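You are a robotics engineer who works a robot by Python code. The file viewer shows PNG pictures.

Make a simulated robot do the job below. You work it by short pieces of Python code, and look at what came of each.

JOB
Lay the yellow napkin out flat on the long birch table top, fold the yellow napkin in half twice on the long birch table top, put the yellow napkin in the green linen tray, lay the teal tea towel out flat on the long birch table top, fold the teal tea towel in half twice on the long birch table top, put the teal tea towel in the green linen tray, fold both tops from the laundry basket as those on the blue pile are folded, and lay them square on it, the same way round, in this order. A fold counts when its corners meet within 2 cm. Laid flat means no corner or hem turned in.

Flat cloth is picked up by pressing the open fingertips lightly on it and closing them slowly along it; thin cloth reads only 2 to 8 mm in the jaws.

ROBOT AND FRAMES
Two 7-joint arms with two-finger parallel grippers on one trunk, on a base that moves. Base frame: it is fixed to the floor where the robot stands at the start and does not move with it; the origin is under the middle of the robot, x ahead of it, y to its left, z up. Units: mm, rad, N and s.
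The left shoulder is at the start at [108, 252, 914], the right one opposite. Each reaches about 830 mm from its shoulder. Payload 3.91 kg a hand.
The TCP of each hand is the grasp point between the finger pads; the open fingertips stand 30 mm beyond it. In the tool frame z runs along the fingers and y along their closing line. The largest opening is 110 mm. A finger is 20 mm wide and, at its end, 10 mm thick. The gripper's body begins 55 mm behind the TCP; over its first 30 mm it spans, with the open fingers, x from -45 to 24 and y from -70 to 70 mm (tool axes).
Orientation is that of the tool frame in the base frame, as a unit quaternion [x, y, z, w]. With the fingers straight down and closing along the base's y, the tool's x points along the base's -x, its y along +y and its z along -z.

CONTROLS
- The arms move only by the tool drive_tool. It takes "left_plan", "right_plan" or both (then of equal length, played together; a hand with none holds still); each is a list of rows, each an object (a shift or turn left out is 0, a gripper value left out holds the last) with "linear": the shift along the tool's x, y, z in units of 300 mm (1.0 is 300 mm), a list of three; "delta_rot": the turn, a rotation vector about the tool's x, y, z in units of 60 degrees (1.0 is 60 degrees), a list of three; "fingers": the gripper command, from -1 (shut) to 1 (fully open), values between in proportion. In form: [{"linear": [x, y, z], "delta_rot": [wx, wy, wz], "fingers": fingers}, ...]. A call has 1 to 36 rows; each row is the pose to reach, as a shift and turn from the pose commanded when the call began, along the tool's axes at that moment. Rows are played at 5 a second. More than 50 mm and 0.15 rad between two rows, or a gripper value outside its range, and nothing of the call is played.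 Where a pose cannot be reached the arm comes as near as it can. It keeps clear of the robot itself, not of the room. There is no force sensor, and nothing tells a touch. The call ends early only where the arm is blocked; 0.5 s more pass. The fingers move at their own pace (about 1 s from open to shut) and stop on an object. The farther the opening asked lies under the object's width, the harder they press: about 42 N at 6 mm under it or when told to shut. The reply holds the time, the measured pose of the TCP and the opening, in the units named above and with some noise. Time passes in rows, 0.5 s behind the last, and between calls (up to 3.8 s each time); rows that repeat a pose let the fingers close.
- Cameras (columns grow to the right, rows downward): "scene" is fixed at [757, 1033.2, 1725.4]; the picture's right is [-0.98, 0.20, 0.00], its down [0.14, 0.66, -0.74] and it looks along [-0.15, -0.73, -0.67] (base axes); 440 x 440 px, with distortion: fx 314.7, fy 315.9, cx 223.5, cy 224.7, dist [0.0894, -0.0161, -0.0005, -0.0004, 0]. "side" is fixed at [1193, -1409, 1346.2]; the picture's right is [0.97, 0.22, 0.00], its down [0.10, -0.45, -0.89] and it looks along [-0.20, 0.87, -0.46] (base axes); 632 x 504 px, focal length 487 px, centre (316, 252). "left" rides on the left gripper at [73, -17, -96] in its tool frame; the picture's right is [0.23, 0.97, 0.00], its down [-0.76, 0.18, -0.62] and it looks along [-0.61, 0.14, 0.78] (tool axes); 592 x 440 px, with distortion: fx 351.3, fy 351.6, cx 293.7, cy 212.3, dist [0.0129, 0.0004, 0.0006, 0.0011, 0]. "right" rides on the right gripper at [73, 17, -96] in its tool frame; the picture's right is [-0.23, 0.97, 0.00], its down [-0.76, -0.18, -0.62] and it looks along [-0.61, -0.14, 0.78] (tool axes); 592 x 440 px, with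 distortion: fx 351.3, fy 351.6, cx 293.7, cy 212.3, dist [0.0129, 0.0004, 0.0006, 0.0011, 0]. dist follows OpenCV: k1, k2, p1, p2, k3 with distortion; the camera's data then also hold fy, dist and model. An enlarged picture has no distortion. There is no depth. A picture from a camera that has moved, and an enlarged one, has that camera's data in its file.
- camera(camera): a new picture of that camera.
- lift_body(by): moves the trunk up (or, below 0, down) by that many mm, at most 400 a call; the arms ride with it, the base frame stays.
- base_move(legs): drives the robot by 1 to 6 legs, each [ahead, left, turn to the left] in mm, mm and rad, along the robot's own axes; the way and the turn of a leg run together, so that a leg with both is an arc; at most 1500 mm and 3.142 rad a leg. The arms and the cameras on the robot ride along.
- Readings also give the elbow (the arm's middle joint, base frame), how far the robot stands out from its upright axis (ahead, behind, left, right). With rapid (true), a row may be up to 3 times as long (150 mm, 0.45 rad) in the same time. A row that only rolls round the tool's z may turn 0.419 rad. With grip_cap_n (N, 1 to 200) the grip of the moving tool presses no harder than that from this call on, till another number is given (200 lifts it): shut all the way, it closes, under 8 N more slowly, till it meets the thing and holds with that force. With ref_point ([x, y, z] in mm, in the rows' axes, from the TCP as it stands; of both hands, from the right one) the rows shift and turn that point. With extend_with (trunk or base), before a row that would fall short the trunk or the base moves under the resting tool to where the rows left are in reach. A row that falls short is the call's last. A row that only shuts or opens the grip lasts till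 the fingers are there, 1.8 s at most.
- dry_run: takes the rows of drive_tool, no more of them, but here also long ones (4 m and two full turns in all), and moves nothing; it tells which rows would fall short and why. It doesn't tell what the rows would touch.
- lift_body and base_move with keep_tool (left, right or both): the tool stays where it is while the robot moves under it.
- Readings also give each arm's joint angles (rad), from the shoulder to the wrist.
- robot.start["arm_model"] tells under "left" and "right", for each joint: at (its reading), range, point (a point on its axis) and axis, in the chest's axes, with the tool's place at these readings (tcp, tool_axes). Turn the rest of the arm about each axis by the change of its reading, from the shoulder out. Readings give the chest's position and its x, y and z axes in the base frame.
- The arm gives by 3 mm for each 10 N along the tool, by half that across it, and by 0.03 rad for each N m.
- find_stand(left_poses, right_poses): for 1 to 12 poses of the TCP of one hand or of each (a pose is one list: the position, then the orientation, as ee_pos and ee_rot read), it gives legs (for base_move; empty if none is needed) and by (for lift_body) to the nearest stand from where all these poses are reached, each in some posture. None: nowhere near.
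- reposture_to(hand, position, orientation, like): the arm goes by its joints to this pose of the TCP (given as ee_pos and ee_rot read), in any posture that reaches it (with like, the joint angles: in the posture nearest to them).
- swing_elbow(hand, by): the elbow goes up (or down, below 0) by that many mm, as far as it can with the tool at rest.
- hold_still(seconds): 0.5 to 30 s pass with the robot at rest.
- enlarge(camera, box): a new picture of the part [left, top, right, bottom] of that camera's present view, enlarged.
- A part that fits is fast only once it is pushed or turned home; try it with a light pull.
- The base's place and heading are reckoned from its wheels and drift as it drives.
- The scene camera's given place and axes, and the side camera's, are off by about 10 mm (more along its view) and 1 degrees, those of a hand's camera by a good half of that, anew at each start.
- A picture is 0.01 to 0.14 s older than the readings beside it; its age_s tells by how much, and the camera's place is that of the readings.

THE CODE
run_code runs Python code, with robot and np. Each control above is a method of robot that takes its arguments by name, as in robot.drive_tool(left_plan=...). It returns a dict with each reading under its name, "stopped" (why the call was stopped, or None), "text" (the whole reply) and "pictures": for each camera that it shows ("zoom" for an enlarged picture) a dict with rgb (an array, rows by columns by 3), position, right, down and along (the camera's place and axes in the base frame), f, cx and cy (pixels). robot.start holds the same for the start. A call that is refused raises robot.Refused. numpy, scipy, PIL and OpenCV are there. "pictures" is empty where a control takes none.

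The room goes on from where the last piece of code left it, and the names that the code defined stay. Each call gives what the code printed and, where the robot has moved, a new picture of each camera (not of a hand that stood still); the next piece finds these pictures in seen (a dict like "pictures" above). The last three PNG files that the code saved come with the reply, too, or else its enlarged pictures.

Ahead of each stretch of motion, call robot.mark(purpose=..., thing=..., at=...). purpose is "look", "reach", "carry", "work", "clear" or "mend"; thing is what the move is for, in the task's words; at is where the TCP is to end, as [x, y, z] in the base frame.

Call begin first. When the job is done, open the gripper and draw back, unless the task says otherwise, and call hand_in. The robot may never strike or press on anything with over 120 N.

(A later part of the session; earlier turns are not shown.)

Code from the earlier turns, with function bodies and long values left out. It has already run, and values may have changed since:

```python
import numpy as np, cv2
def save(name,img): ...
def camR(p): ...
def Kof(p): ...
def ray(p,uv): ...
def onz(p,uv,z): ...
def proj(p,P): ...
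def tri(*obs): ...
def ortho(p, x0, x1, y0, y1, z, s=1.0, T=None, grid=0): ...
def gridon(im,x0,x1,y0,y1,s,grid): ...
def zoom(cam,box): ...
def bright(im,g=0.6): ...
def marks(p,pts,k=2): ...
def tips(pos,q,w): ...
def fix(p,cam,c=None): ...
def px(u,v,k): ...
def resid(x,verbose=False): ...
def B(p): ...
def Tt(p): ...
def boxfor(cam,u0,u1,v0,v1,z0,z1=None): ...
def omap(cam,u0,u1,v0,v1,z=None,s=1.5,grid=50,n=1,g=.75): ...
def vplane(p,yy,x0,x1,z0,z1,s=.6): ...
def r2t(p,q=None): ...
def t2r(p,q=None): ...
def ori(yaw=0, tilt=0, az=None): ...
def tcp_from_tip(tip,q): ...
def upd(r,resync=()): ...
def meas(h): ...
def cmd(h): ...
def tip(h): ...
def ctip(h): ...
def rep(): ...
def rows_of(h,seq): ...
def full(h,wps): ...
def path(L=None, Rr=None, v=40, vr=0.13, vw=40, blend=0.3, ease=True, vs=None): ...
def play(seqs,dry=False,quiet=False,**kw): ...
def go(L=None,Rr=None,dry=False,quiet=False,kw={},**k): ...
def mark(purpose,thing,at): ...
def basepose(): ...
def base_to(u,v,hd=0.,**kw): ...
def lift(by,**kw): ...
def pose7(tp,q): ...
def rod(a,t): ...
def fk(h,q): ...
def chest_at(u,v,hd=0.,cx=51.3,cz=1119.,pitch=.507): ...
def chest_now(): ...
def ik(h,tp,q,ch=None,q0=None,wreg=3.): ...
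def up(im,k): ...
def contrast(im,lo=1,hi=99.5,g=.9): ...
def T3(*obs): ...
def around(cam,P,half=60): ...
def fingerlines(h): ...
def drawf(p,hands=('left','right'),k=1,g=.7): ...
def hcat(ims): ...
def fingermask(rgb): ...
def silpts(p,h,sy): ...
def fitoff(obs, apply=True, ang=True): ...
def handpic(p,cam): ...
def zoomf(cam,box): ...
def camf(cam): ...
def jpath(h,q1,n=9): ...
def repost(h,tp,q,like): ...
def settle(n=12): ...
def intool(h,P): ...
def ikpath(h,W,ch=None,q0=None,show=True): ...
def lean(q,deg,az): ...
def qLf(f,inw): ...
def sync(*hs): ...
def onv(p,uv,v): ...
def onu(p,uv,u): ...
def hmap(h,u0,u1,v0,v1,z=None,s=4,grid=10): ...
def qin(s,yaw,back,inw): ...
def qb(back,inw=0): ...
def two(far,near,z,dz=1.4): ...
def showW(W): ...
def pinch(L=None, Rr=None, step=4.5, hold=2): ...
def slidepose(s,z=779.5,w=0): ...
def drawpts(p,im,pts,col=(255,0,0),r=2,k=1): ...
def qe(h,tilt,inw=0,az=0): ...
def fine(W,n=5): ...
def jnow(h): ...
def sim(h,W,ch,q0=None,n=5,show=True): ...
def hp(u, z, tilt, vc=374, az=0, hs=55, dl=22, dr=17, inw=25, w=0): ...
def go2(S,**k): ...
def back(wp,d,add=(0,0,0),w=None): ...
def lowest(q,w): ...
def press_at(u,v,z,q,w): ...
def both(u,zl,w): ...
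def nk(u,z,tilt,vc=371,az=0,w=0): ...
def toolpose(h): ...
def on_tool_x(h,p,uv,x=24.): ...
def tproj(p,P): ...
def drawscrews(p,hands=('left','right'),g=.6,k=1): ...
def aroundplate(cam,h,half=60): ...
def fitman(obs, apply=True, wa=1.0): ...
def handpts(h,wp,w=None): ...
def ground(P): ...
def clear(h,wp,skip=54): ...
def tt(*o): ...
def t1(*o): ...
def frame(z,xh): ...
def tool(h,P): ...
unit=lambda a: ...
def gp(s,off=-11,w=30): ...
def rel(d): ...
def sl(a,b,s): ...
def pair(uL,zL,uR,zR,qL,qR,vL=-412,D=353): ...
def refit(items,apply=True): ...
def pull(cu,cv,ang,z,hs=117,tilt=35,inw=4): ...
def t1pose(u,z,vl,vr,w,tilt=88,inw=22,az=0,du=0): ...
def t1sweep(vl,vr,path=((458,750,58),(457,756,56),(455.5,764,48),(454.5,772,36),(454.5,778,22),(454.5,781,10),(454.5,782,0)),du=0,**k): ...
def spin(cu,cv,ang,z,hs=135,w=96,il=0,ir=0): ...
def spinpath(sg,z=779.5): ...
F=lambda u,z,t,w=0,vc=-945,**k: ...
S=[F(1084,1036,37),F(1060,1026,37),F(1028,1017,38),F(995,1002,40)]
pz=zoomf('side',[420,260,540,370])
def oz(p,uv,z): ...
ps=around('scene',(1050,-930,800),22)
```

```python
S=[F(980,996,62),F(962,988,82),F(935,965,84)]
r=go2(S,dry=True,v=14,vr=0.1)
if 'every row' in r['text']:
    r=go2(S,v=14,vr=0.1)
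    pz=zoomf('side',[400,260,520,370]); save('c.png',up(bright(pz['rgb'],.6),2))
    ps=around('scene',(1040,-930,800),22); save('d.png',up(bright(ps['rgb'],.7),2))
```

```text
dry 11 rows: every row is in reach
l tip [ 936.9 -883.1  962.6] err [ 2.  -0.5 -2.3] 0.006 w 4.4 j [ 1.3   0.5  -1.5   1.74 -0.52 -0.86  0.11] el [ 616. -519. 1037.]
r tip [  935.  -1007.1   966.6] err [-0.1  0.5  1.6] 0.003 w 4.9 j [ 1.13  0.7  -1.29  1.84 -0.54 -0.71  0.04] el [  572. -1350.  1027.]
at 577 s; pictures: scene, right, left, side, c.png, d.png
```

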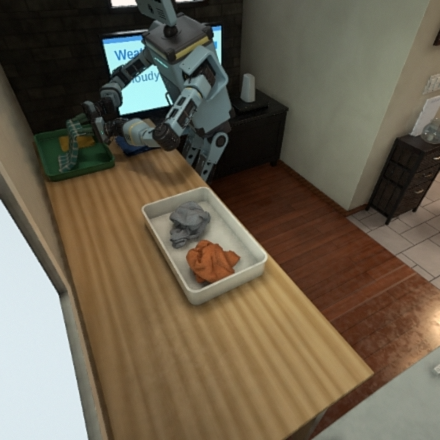

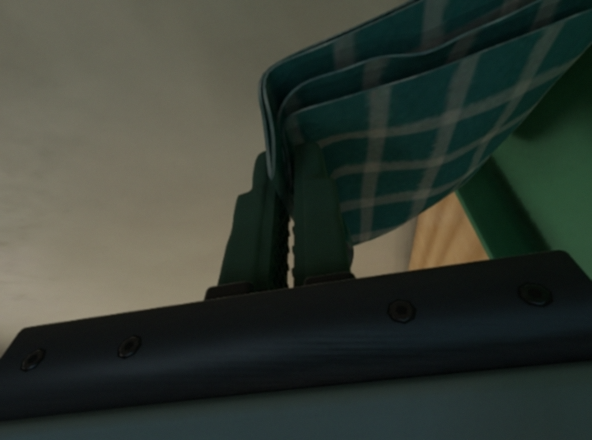

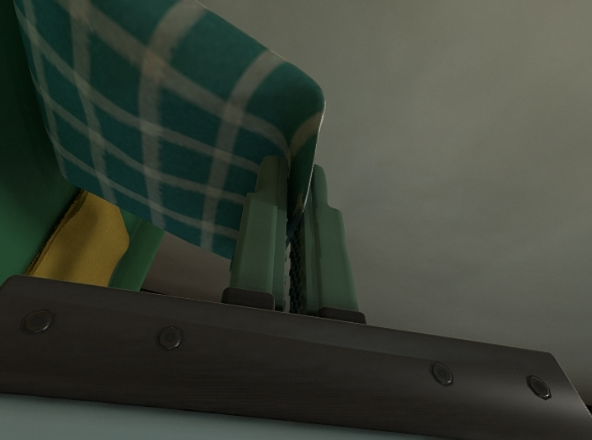

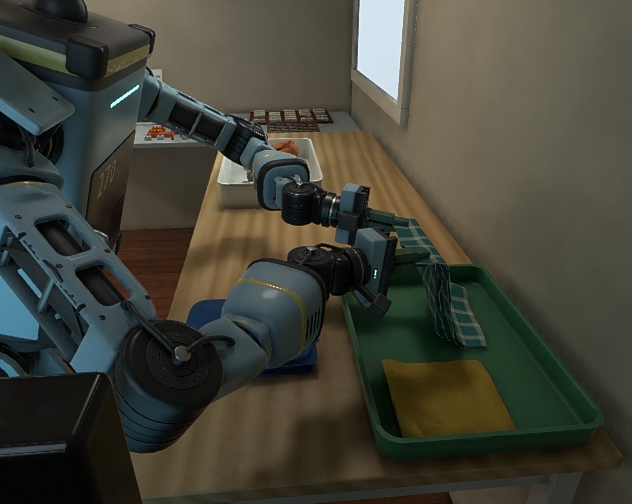

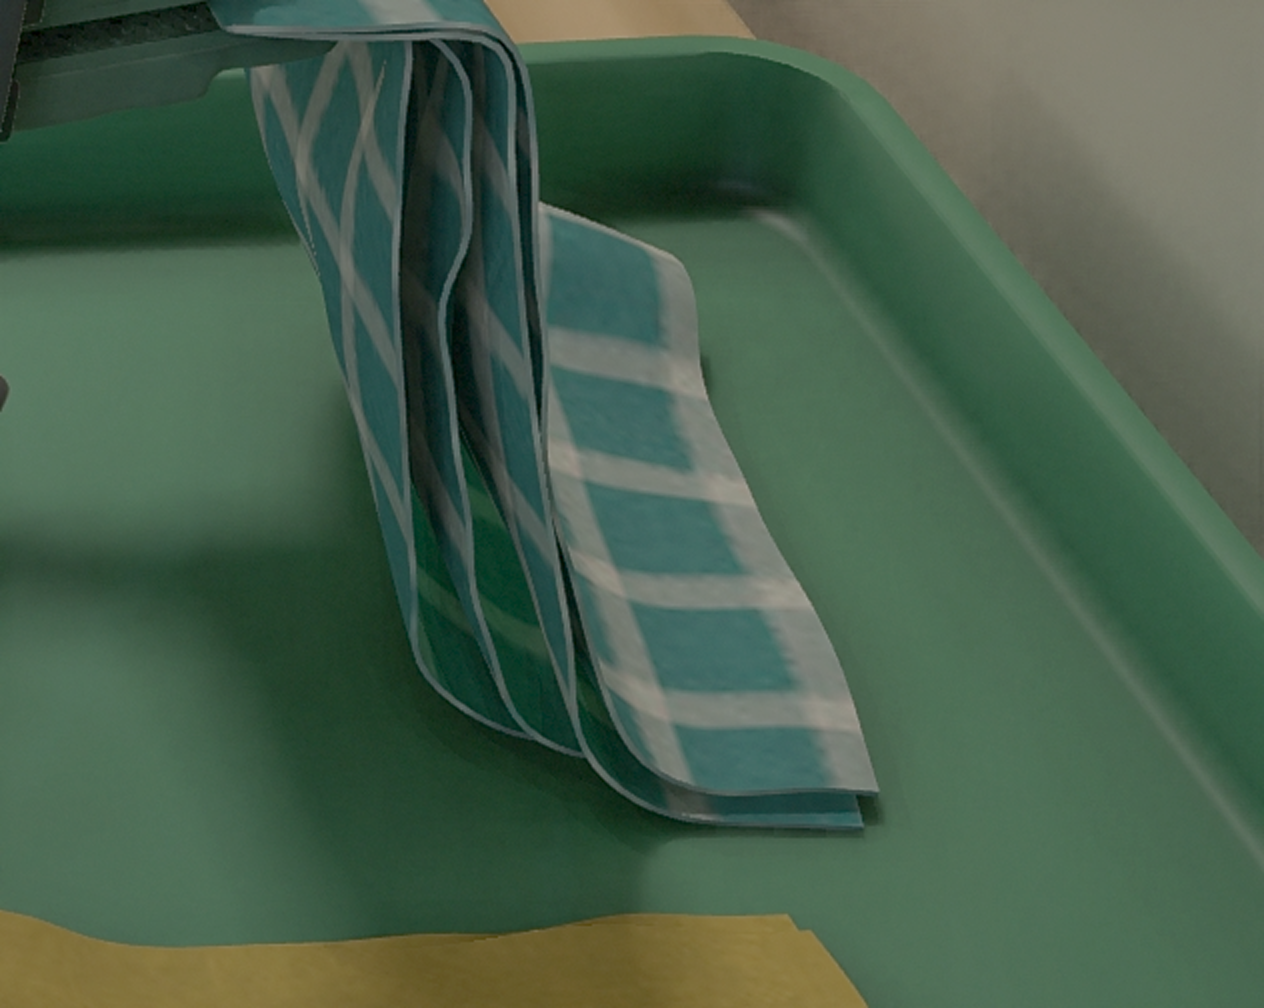

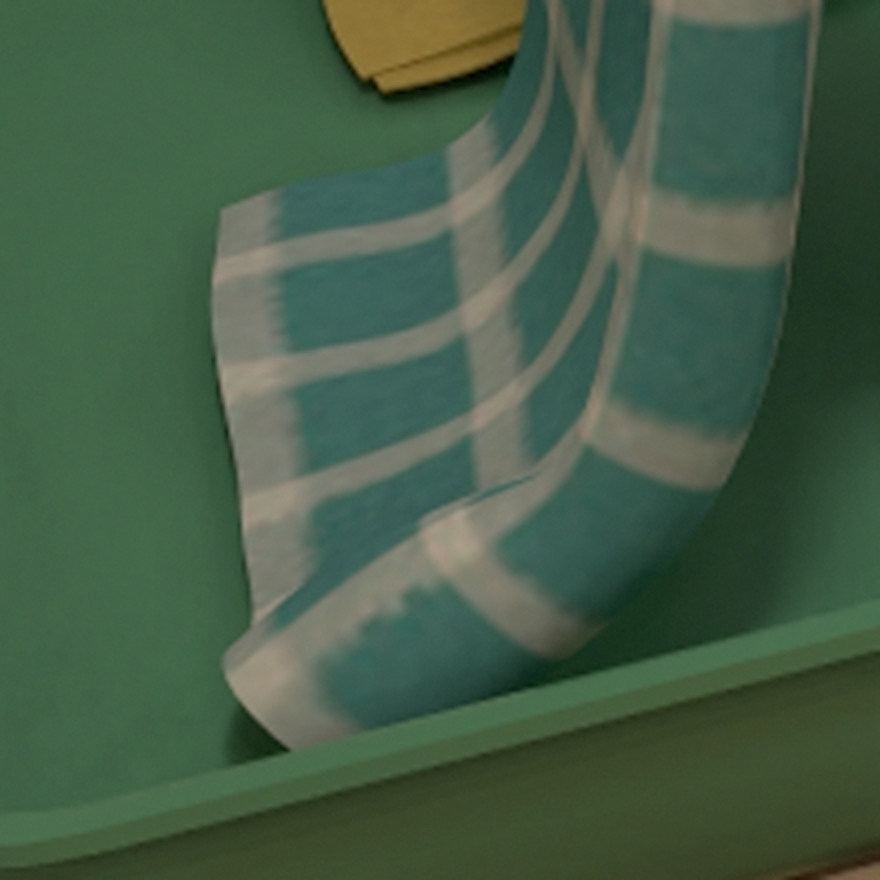

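```python
S=[F(878,915,74),F(835,872,56),F(800,843,44)]
for s in S: print(clear('left',s[0]),clear('right',s[1]))
r=go2(S,dry=True,v=14,vr=0.1)
if 'every row' in r['text']:
    r=go2(S,v=14,vr=0.1)
    pz=zoomf('side',[340,285,490,365]); save('c.png',up(bright(pz['rgb'],.6),2))
    ps=zoomf('scene',[45,130,115,185]); save('d.png',up(bright(ps['rgb'],.7),2))
    save('e.png',up(bright(zoomf('right',[110,0,350,180])['rgb'],.5),2))
```

```text
(119.4, 64.1, array([ 760., -880.,  876.])) (119.4, 64.1, array([  760., -1010.,   876.]))
(42.1, 43.6, array([ 810., -864.,  870.])) (42.1, 41.0, array([  738., -1062.,   853.]))
(21.3, 44.2, array([ 690., -868.,  856.])) (21.3, 32.6, array([  701., -1062.,   845.]))
dry 13 rows: every row is in reach
l tip [ 800.  -884.1  842.7] err [-0.1 -1.5 -0.4] 0.006 w 4.4 j [ 1.27  0.56 -1.59  2.    0.18 -1.05 -0.01] el [ 602. -502. 1032.]
r tip [  799.9 -1007.2   844.5] err [0.  0.3 1.6] 0.003 w 4.9 j [ 1.19  0.81 -1.49  2.1   0.21 -0.92 -0.12] el [  558. -1376.  1045.]
at 580 s; pictures: scene, right, left, side, c.png, d.png, e.png
```

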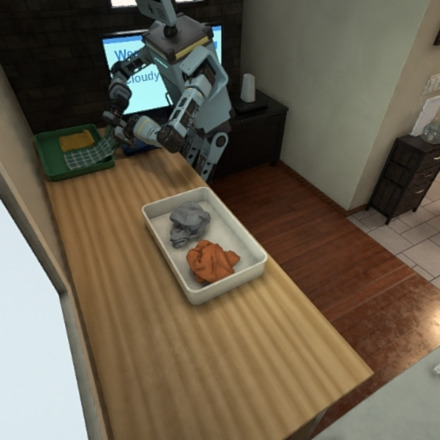

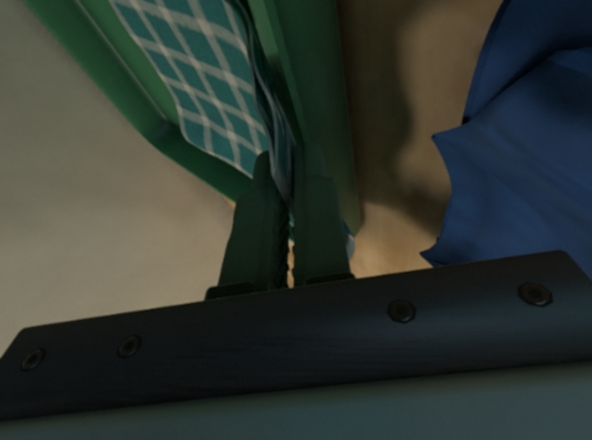

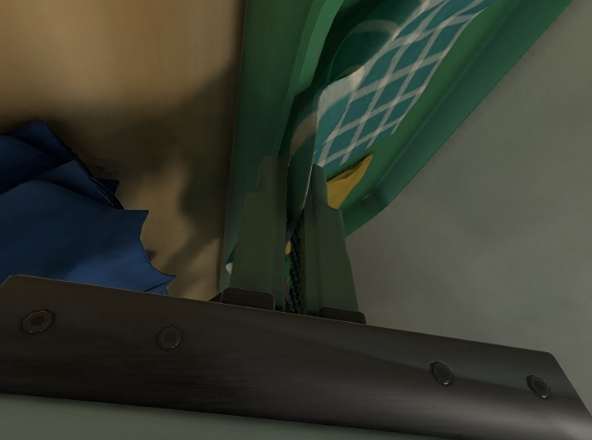

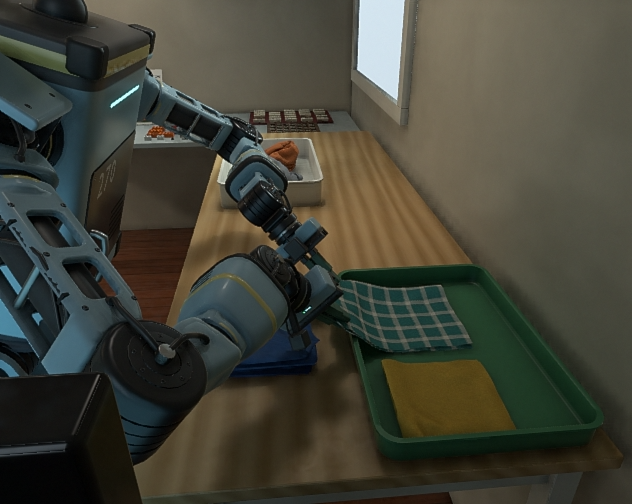

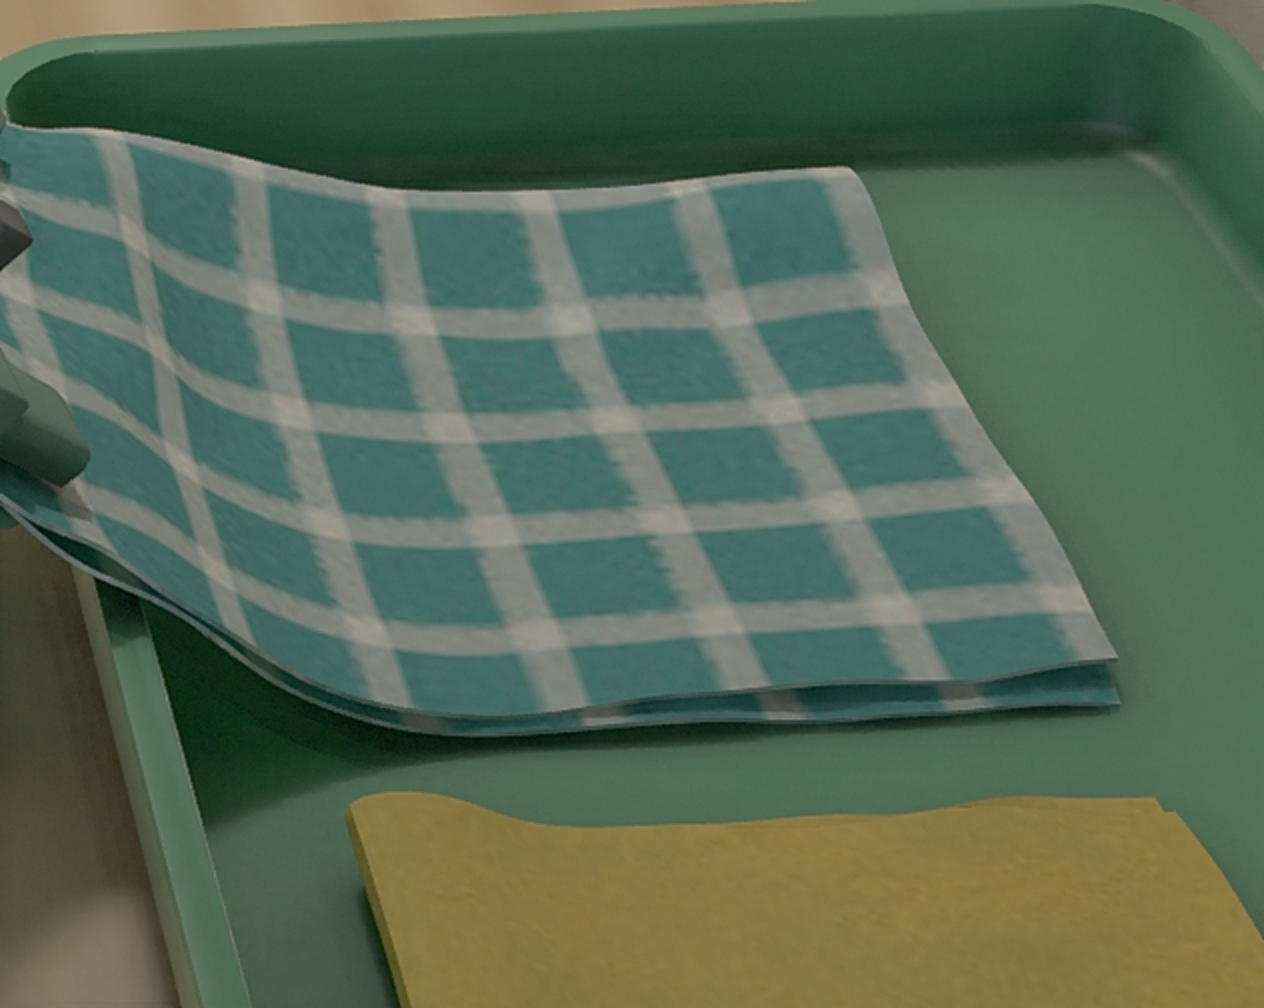

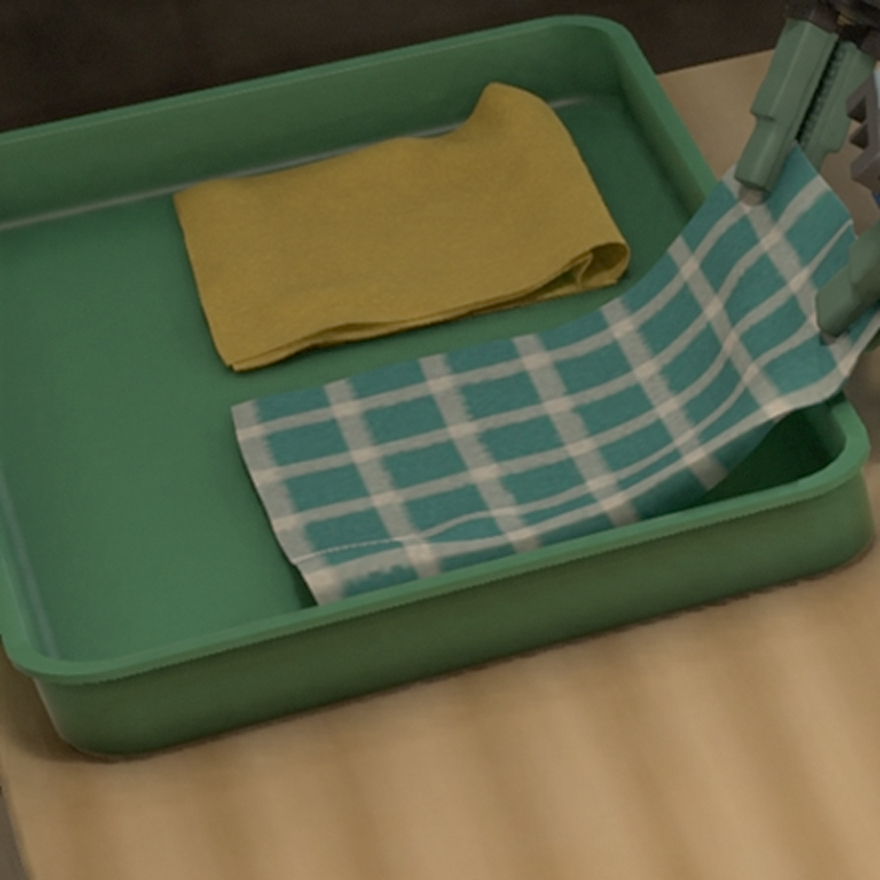

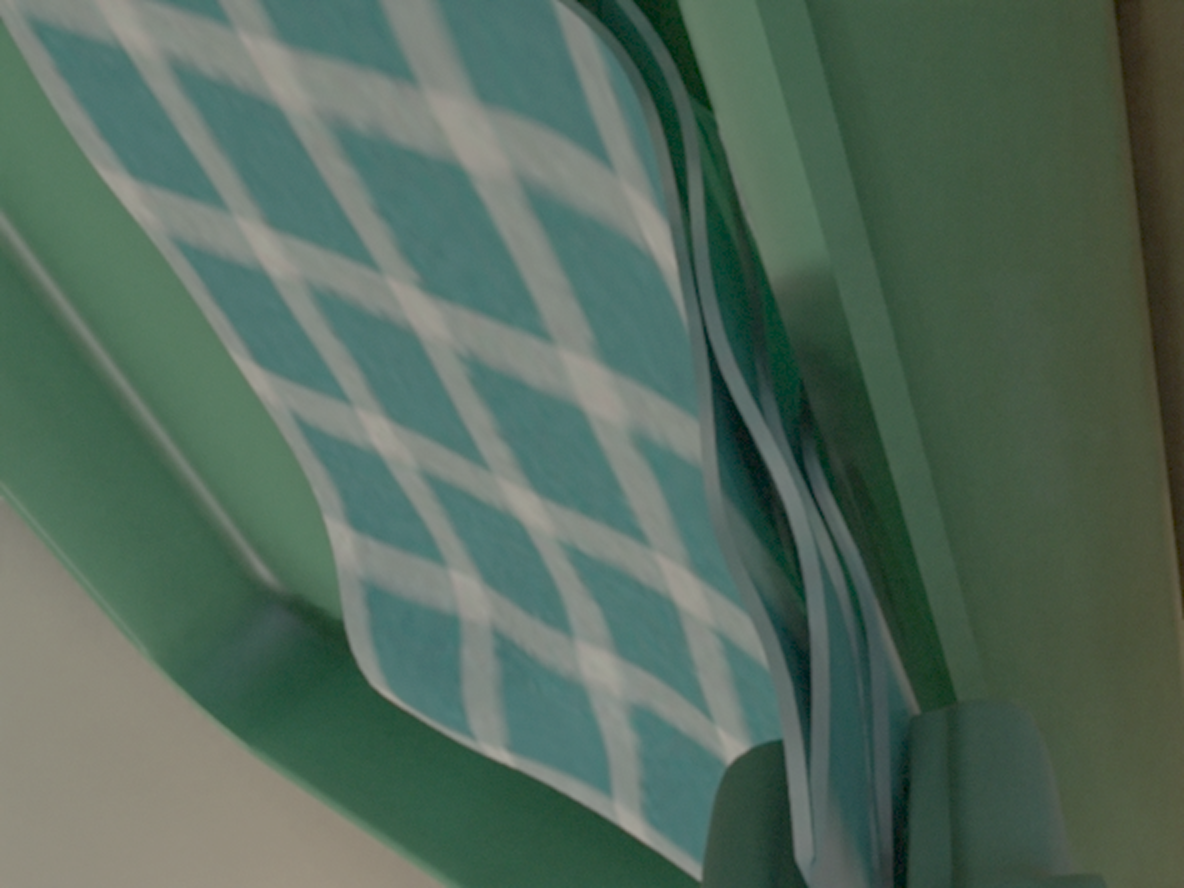

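```python
mark('clear','teal tea towel',(780,-870,890))
e=F(811,845,44)
S=[e,tuple(back(x,0,(0,0,1),w=18) for x in e),tuple(back(x,20,(0,0,3),w=18) for x in e),tuple(back(x,42,(0,0,6),w=18) for x in e),F(810,915,40,w=8),pull(950,-950,0,860,hs=52,tilt=34,inw=14),pull(1002,-950,0,812,hs=52,tilt=34,inw=14)]
r=go2(S,dry=True,v=28,vw=12)
if 'every row' in r['text']:
    r=go2(S,v=28,vw=12)
    pz=zoomf('side',[320,275,490,365]); save('c.png',up(bright(pz['rgb'],.6),2))
    save('d.png',omap('scene',740,1150,-1100,-790,s=2,z=789))
```

```text
dry 15 rows: every row is in reach
l tip [1008.6 -909.7  817.4] err [-0.3 -2.  -2.2] 0.001 w 0.0 j [ 1.48  0.07 -1.49  0.87  0.88 -0.78 -0.65] el [ 666. -661. 1076.]
r tip [1010.6 -991.5  819.4] err [ 1.6  0.7 -0.2] 0.003 w 0.0 j [ 1.46  0.33 -1.48  1.09  0.92 -0.76 -0.7 ] el [  661. -1234.  1076.]
at 583 s; pictures: scene, right, left, side, c.png, d.png
```

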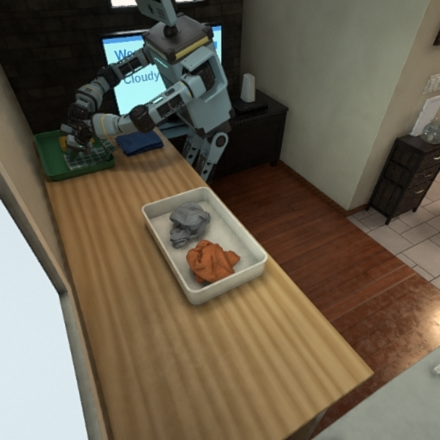

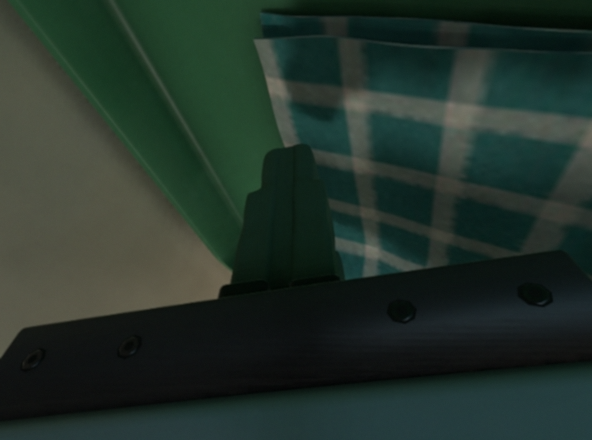

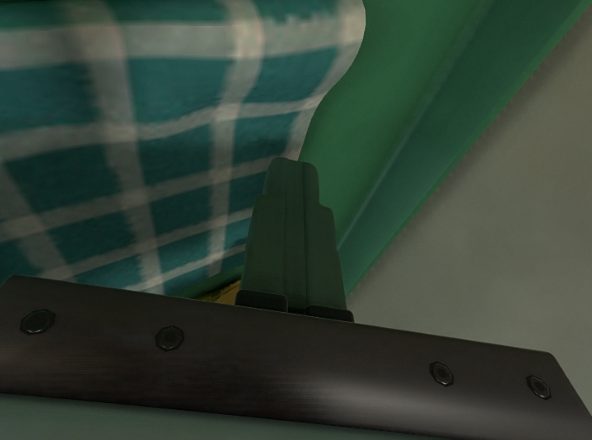

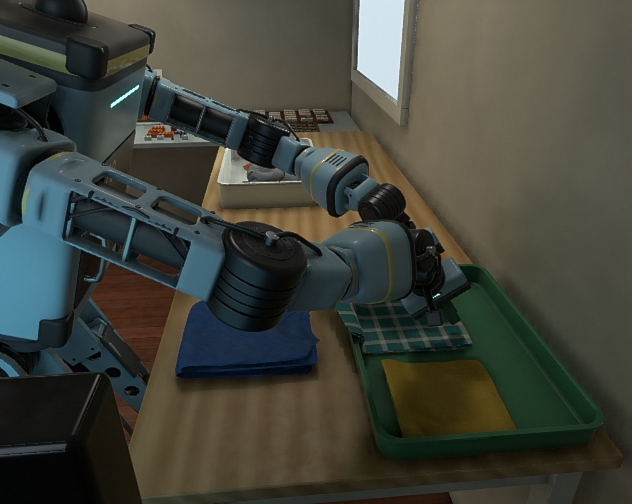

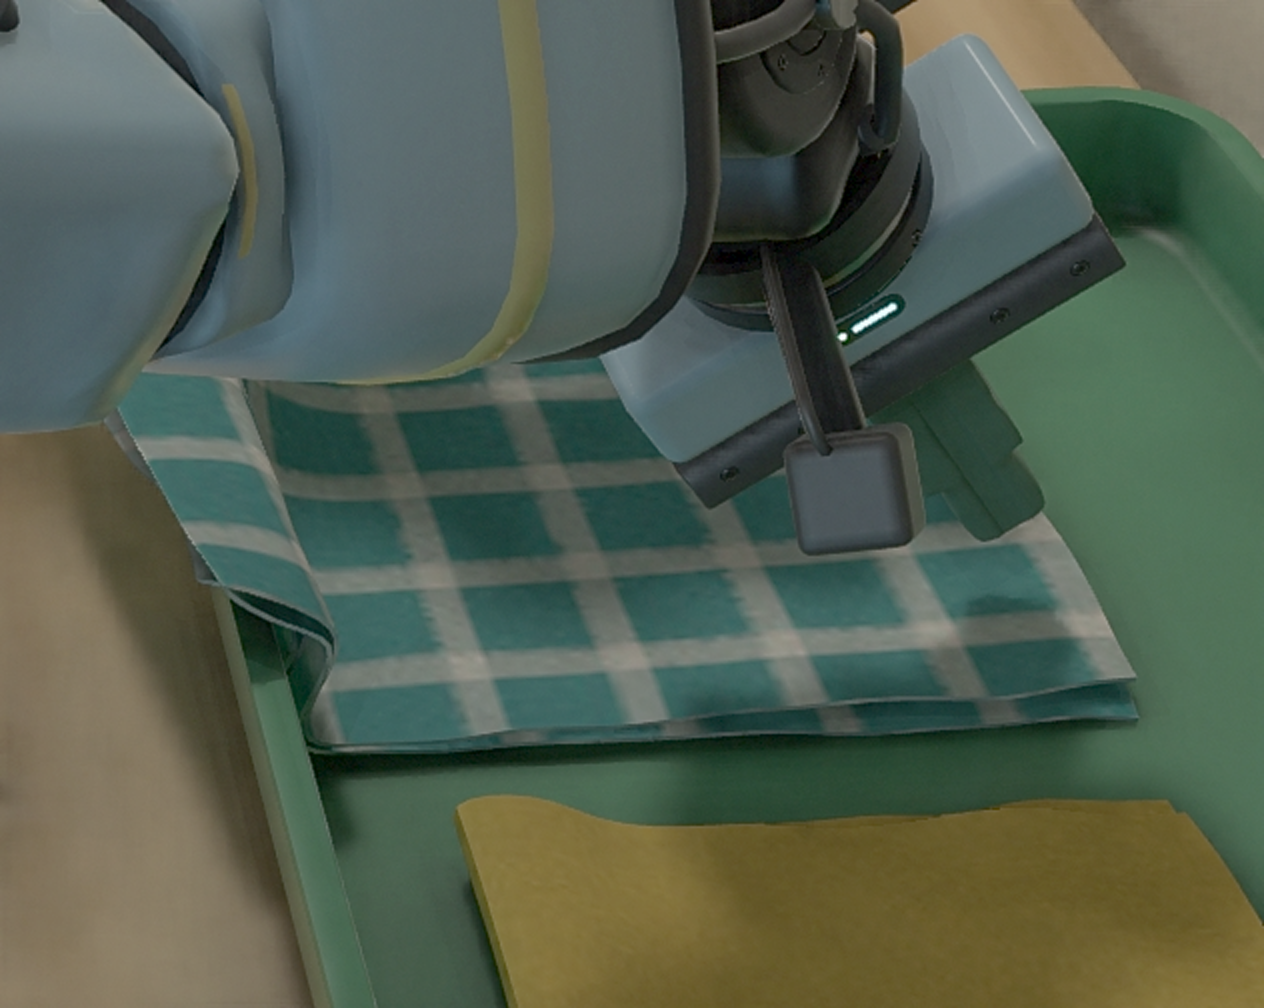

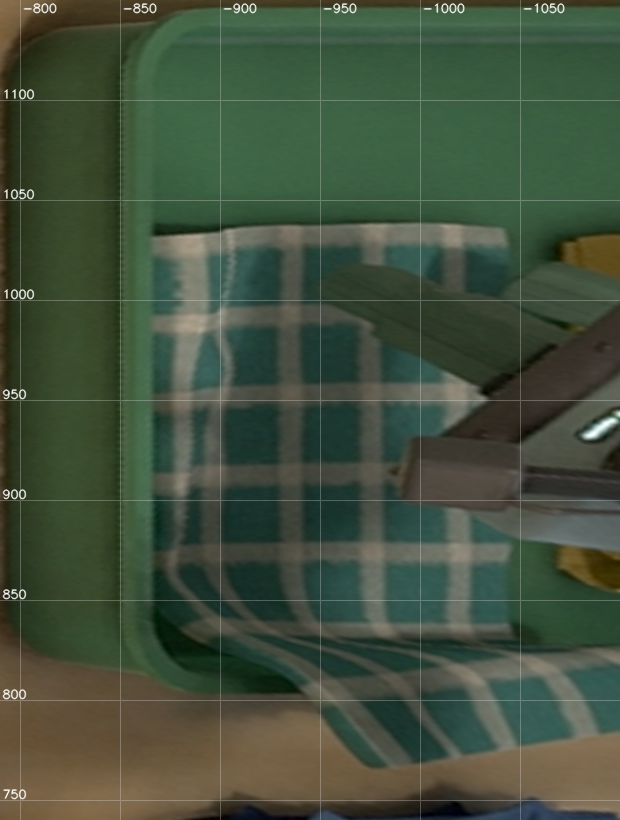

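```python
mark('mend','teal tea towel',(1055,-908,795))
P0=pull(978,-951,0,800,hs=50,tilt=36,inw=16); P1=pull(978,-951,0,786.5,hs=50,tilt=36,inw=16); P2=pull(1052,-950,0,786.5,hs=50,tilt=43,inw=16)
print([clear(h,s[i]) for s in (P1,P2) for i,h in enumerate(('left','right'))])
r=go2([P0,P1,P2],dry=True,v=14)
if 'every row' in r['text']:
    r=go2([P0,P1],v=14,quiet=True); r=go2([P2],v=12)
    pz=zoomf('side',[340,275,520,365]); save('c.png',up(bright(pz['rgb'],.6),2))
    save('d.png',up(bright(zoomf('right',[150,0,350,150])['rgb'],.5),2))
```

```text
[(1.5, 11.9, array([ 907., -799.,  838.])), (1.5, 17.4, array([  959., -1008.,   802.])), (1.5, 2.9, array([ 976., -798.,  829.])), (1.5, 15.0, array([ 1031., -1007.,   800.]))]
dry 9 rows: every row is in reach
l tip [1057.7 -912.4  796. ] err [ 0.2 -2.6  0.6] 0.007 w 0.0 j [ 1.44 -0.16 -1.45  0.32  1.05 -0.42 -1.03] el [ 654. -738. 1070.]
r tip [1057.3 -991.   797.5] err [-0.2 -0.7  2.1] 0.005 w 0.0 j [ 1.42  0.2  -1.47  0.77  0.91 -0.48 -0.84] el [  660. -1193.  1058.]
at 587 s; pictures: scene, right, left, side, c.png, d.png
```

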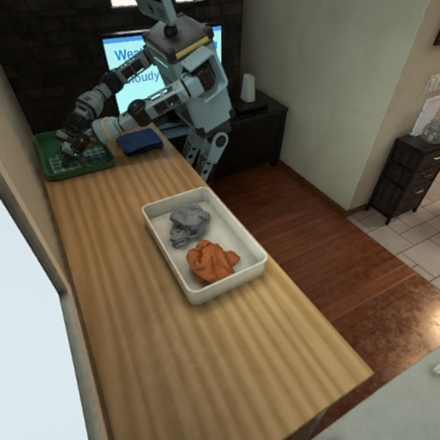

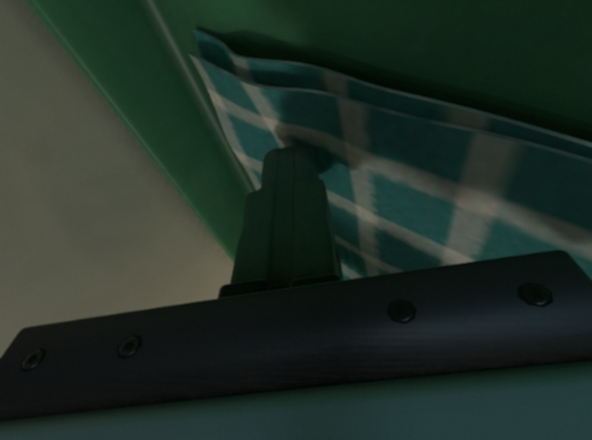

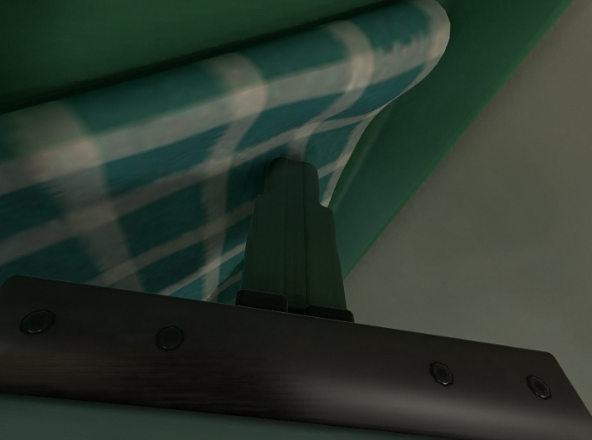

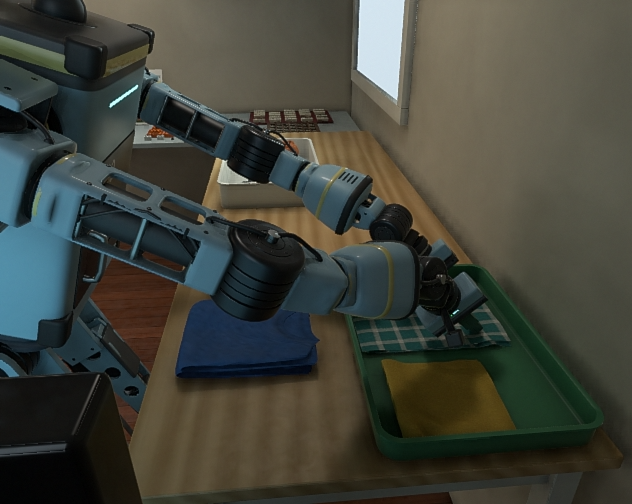

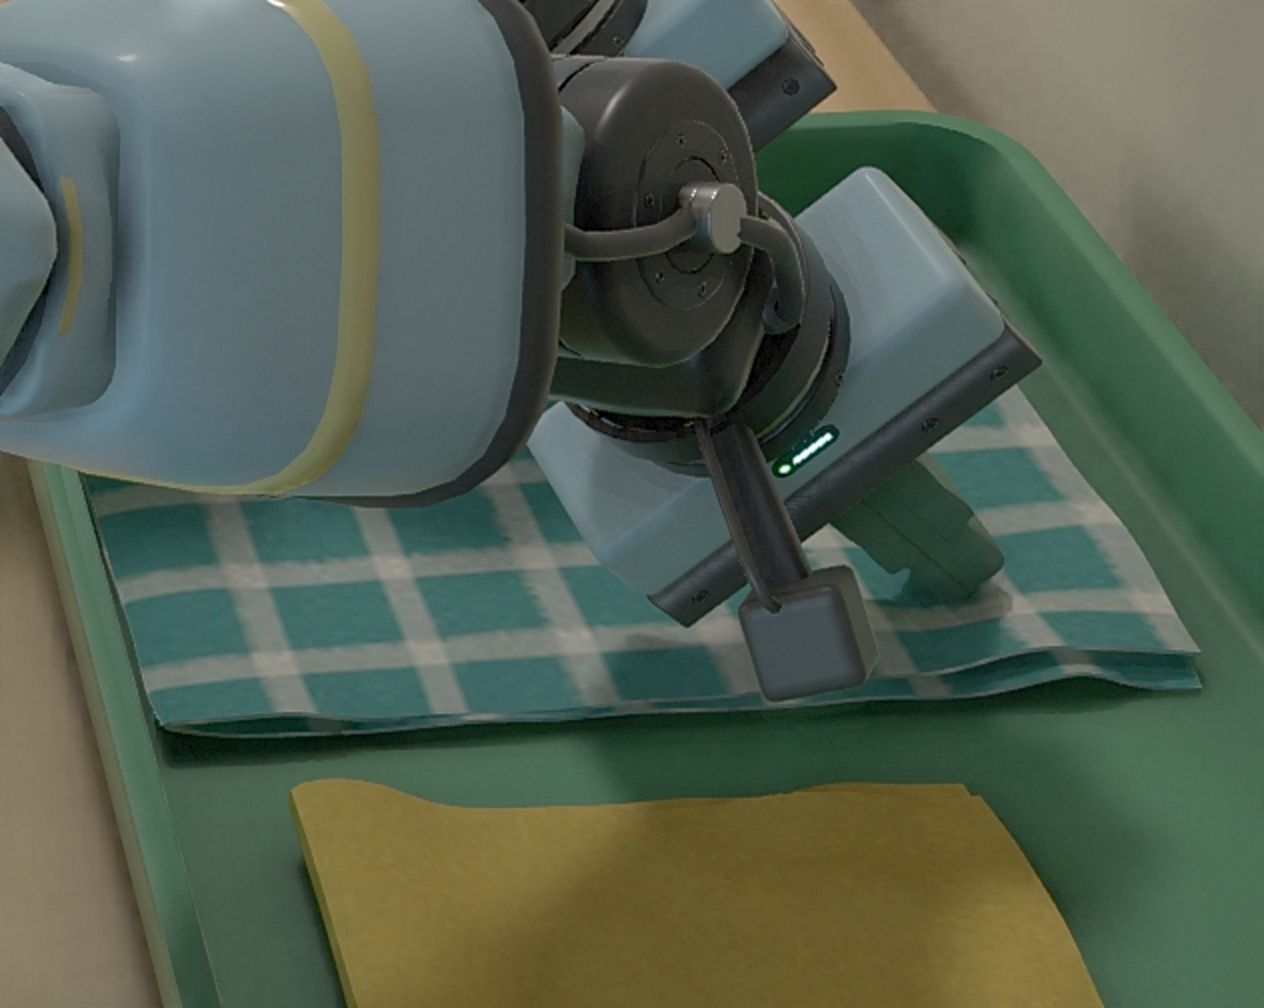

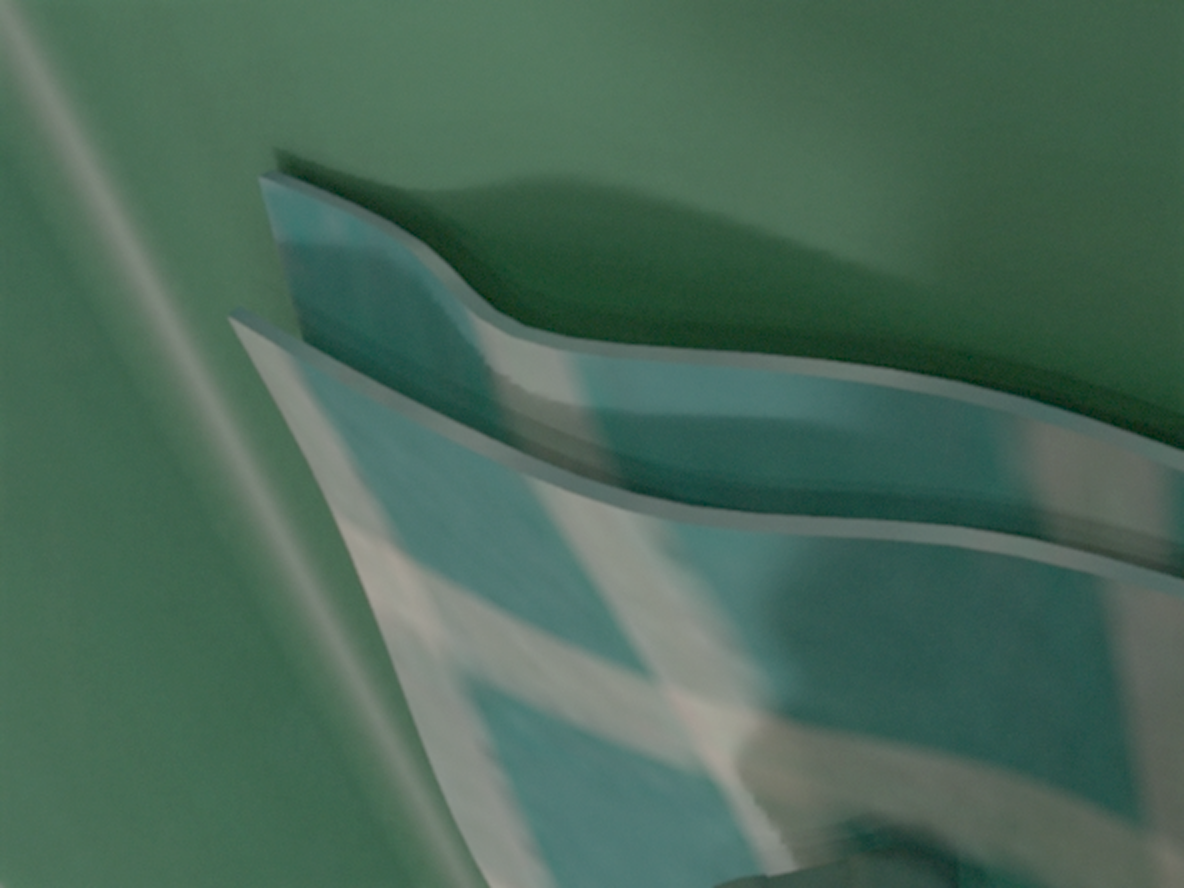

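```python
mark('clear','teal tea towel',(1040,-905,840))
r=go2([pull(1048,-950,0,806,hs=50,tilt=42,inw=15),pull(1036,-945,0,826,hs=58,tilt=38,inw=14)],v=16)
pl=camf('left'); save('c.png',up(bright(pl['rgb'],.5),2))
pz=around('side',(1090,-950,792),50); save('d.png',up(bright(pz['rgb'],.6),2))
ps=around('scene',(1085,-950,792),16); save('e.png',up(bright(ps['rgb'],.6),2))
```

```text
l tip [1042.6 -898.1  833.6] err [ 0.1 -1.4 -0.6] 0.006 w 0.0 j [ 1.52  0.04 -1.54  0.75  0.94 -0.67 -0.71] el [ 671. -670. 1090.]
r tip [1041.2 -994.5  834.7] err [-1.3 -1.3  0.6] 0.004 w 0.0 j [ 1.5   0.29 -1.5   0.98  0.93 -0.69 -0.74] el [  666. -1225.  1085.]
at 588 s; pictures: scene, right, left, side, c.png, d.png, e.png
```

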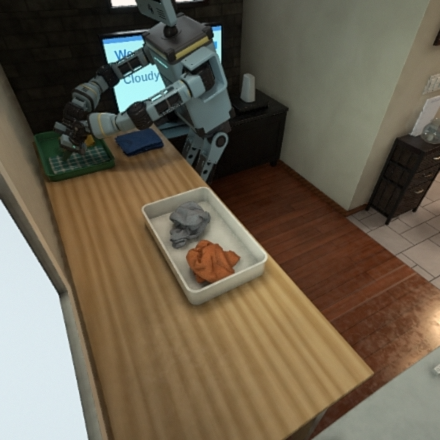

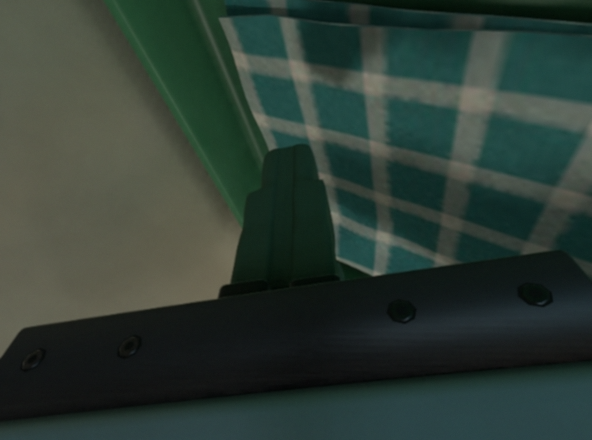

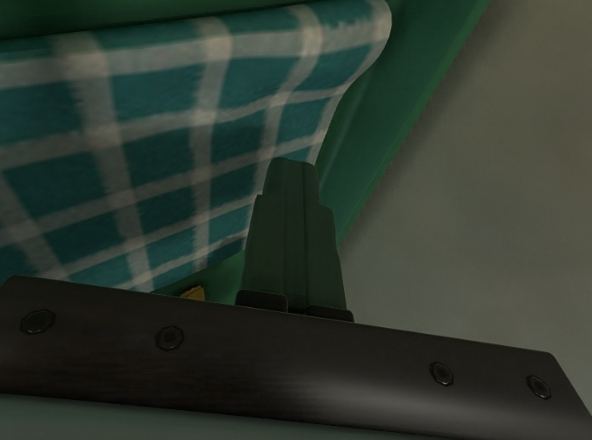

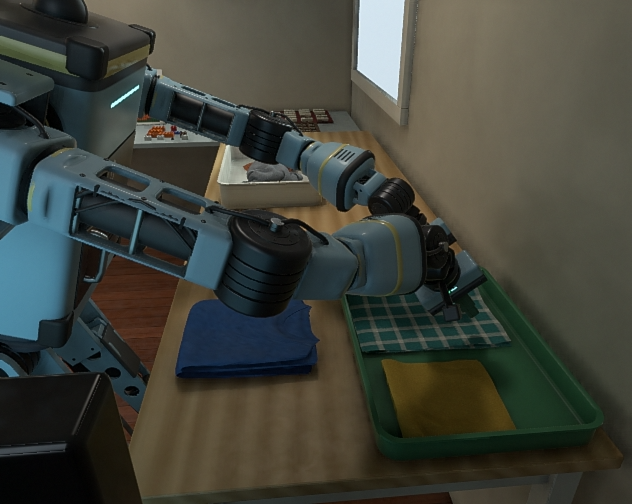

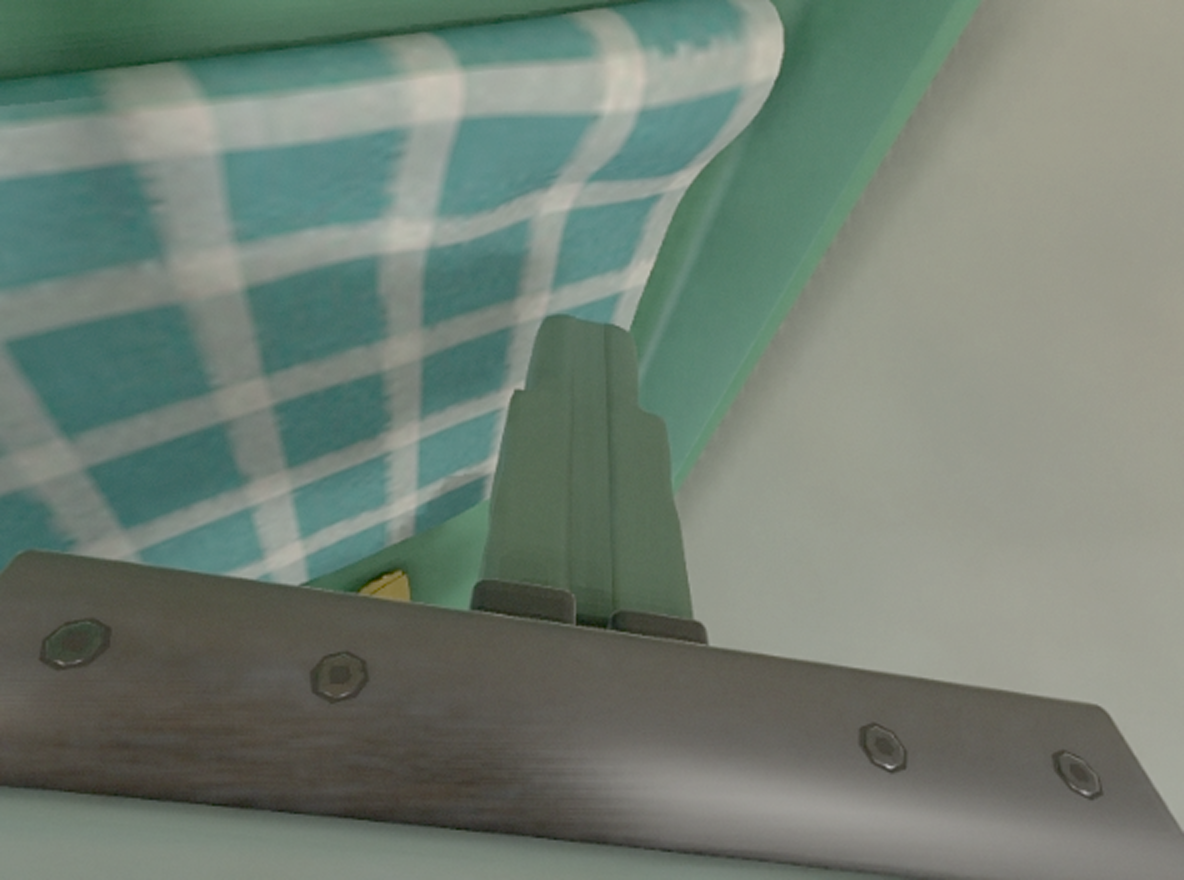

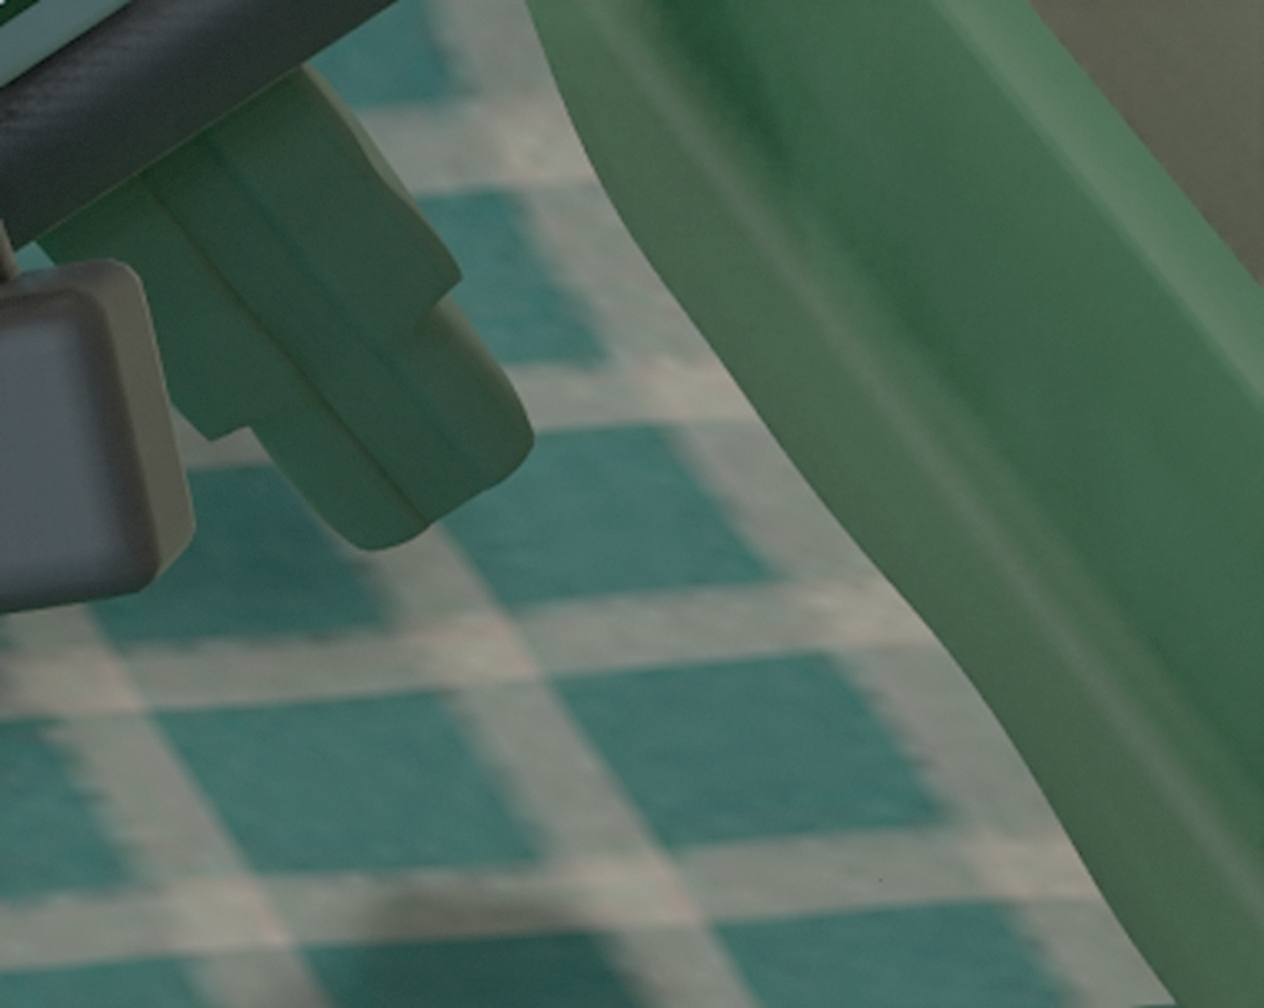

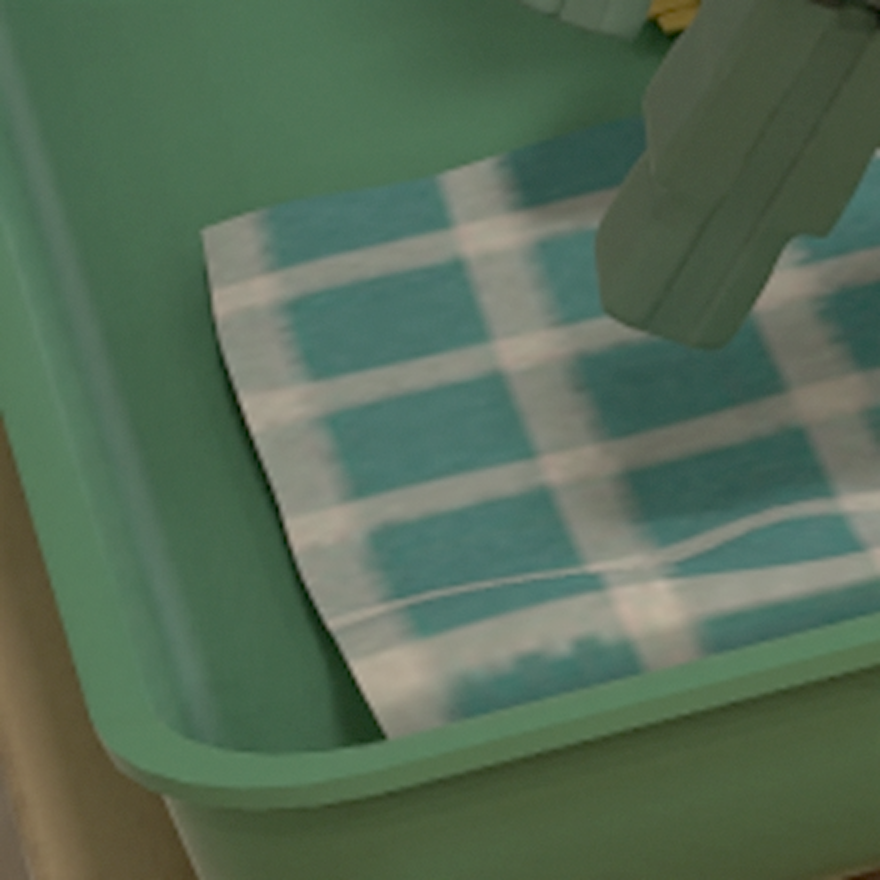

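```python
print('B',tt((pl,620,88),(ps,647,600)))
print('B stripe2',tt((pl,553,198),(ps,603,548)) )
print('B stripe3',tt((pl,535,305),(ps,568,465)))
print('B stripe4',tt((ps,530,352),(pz,510,662)))
print('B stripe5',tt((ps,487,237),(pz,650,895)))
for u in (1070,1073): print('sil',np.round(onu(pl,(590/2,12/2),u),1),'cam',np.round(Tt(pl['position'])))
```

```text
B (array([1061.8, -855.7,  806.2]), array([0.7, 0.7]))
B stripe2 (array([1064.7, -892.9,  793.4]), array([3., 3.]))
B stripe3 (array([1066.7, -930.5,  790.5]), array([0.8, 0.8]))
B stripe4 (array([1067.6, -972.4,  790.3]), array([1.1, 1.1]))
B stripe5 (array([ 1066.9, -1010.6,   791.5]), array([0., 0.]))
sil [1070.  -853.1  782.4] cam [ 967. -789.  904.]
sil [1073.  -854.9  778.9] cam [ 967. -789.  904.]
at 588 s; pictures: none, as the robot has not moved
```

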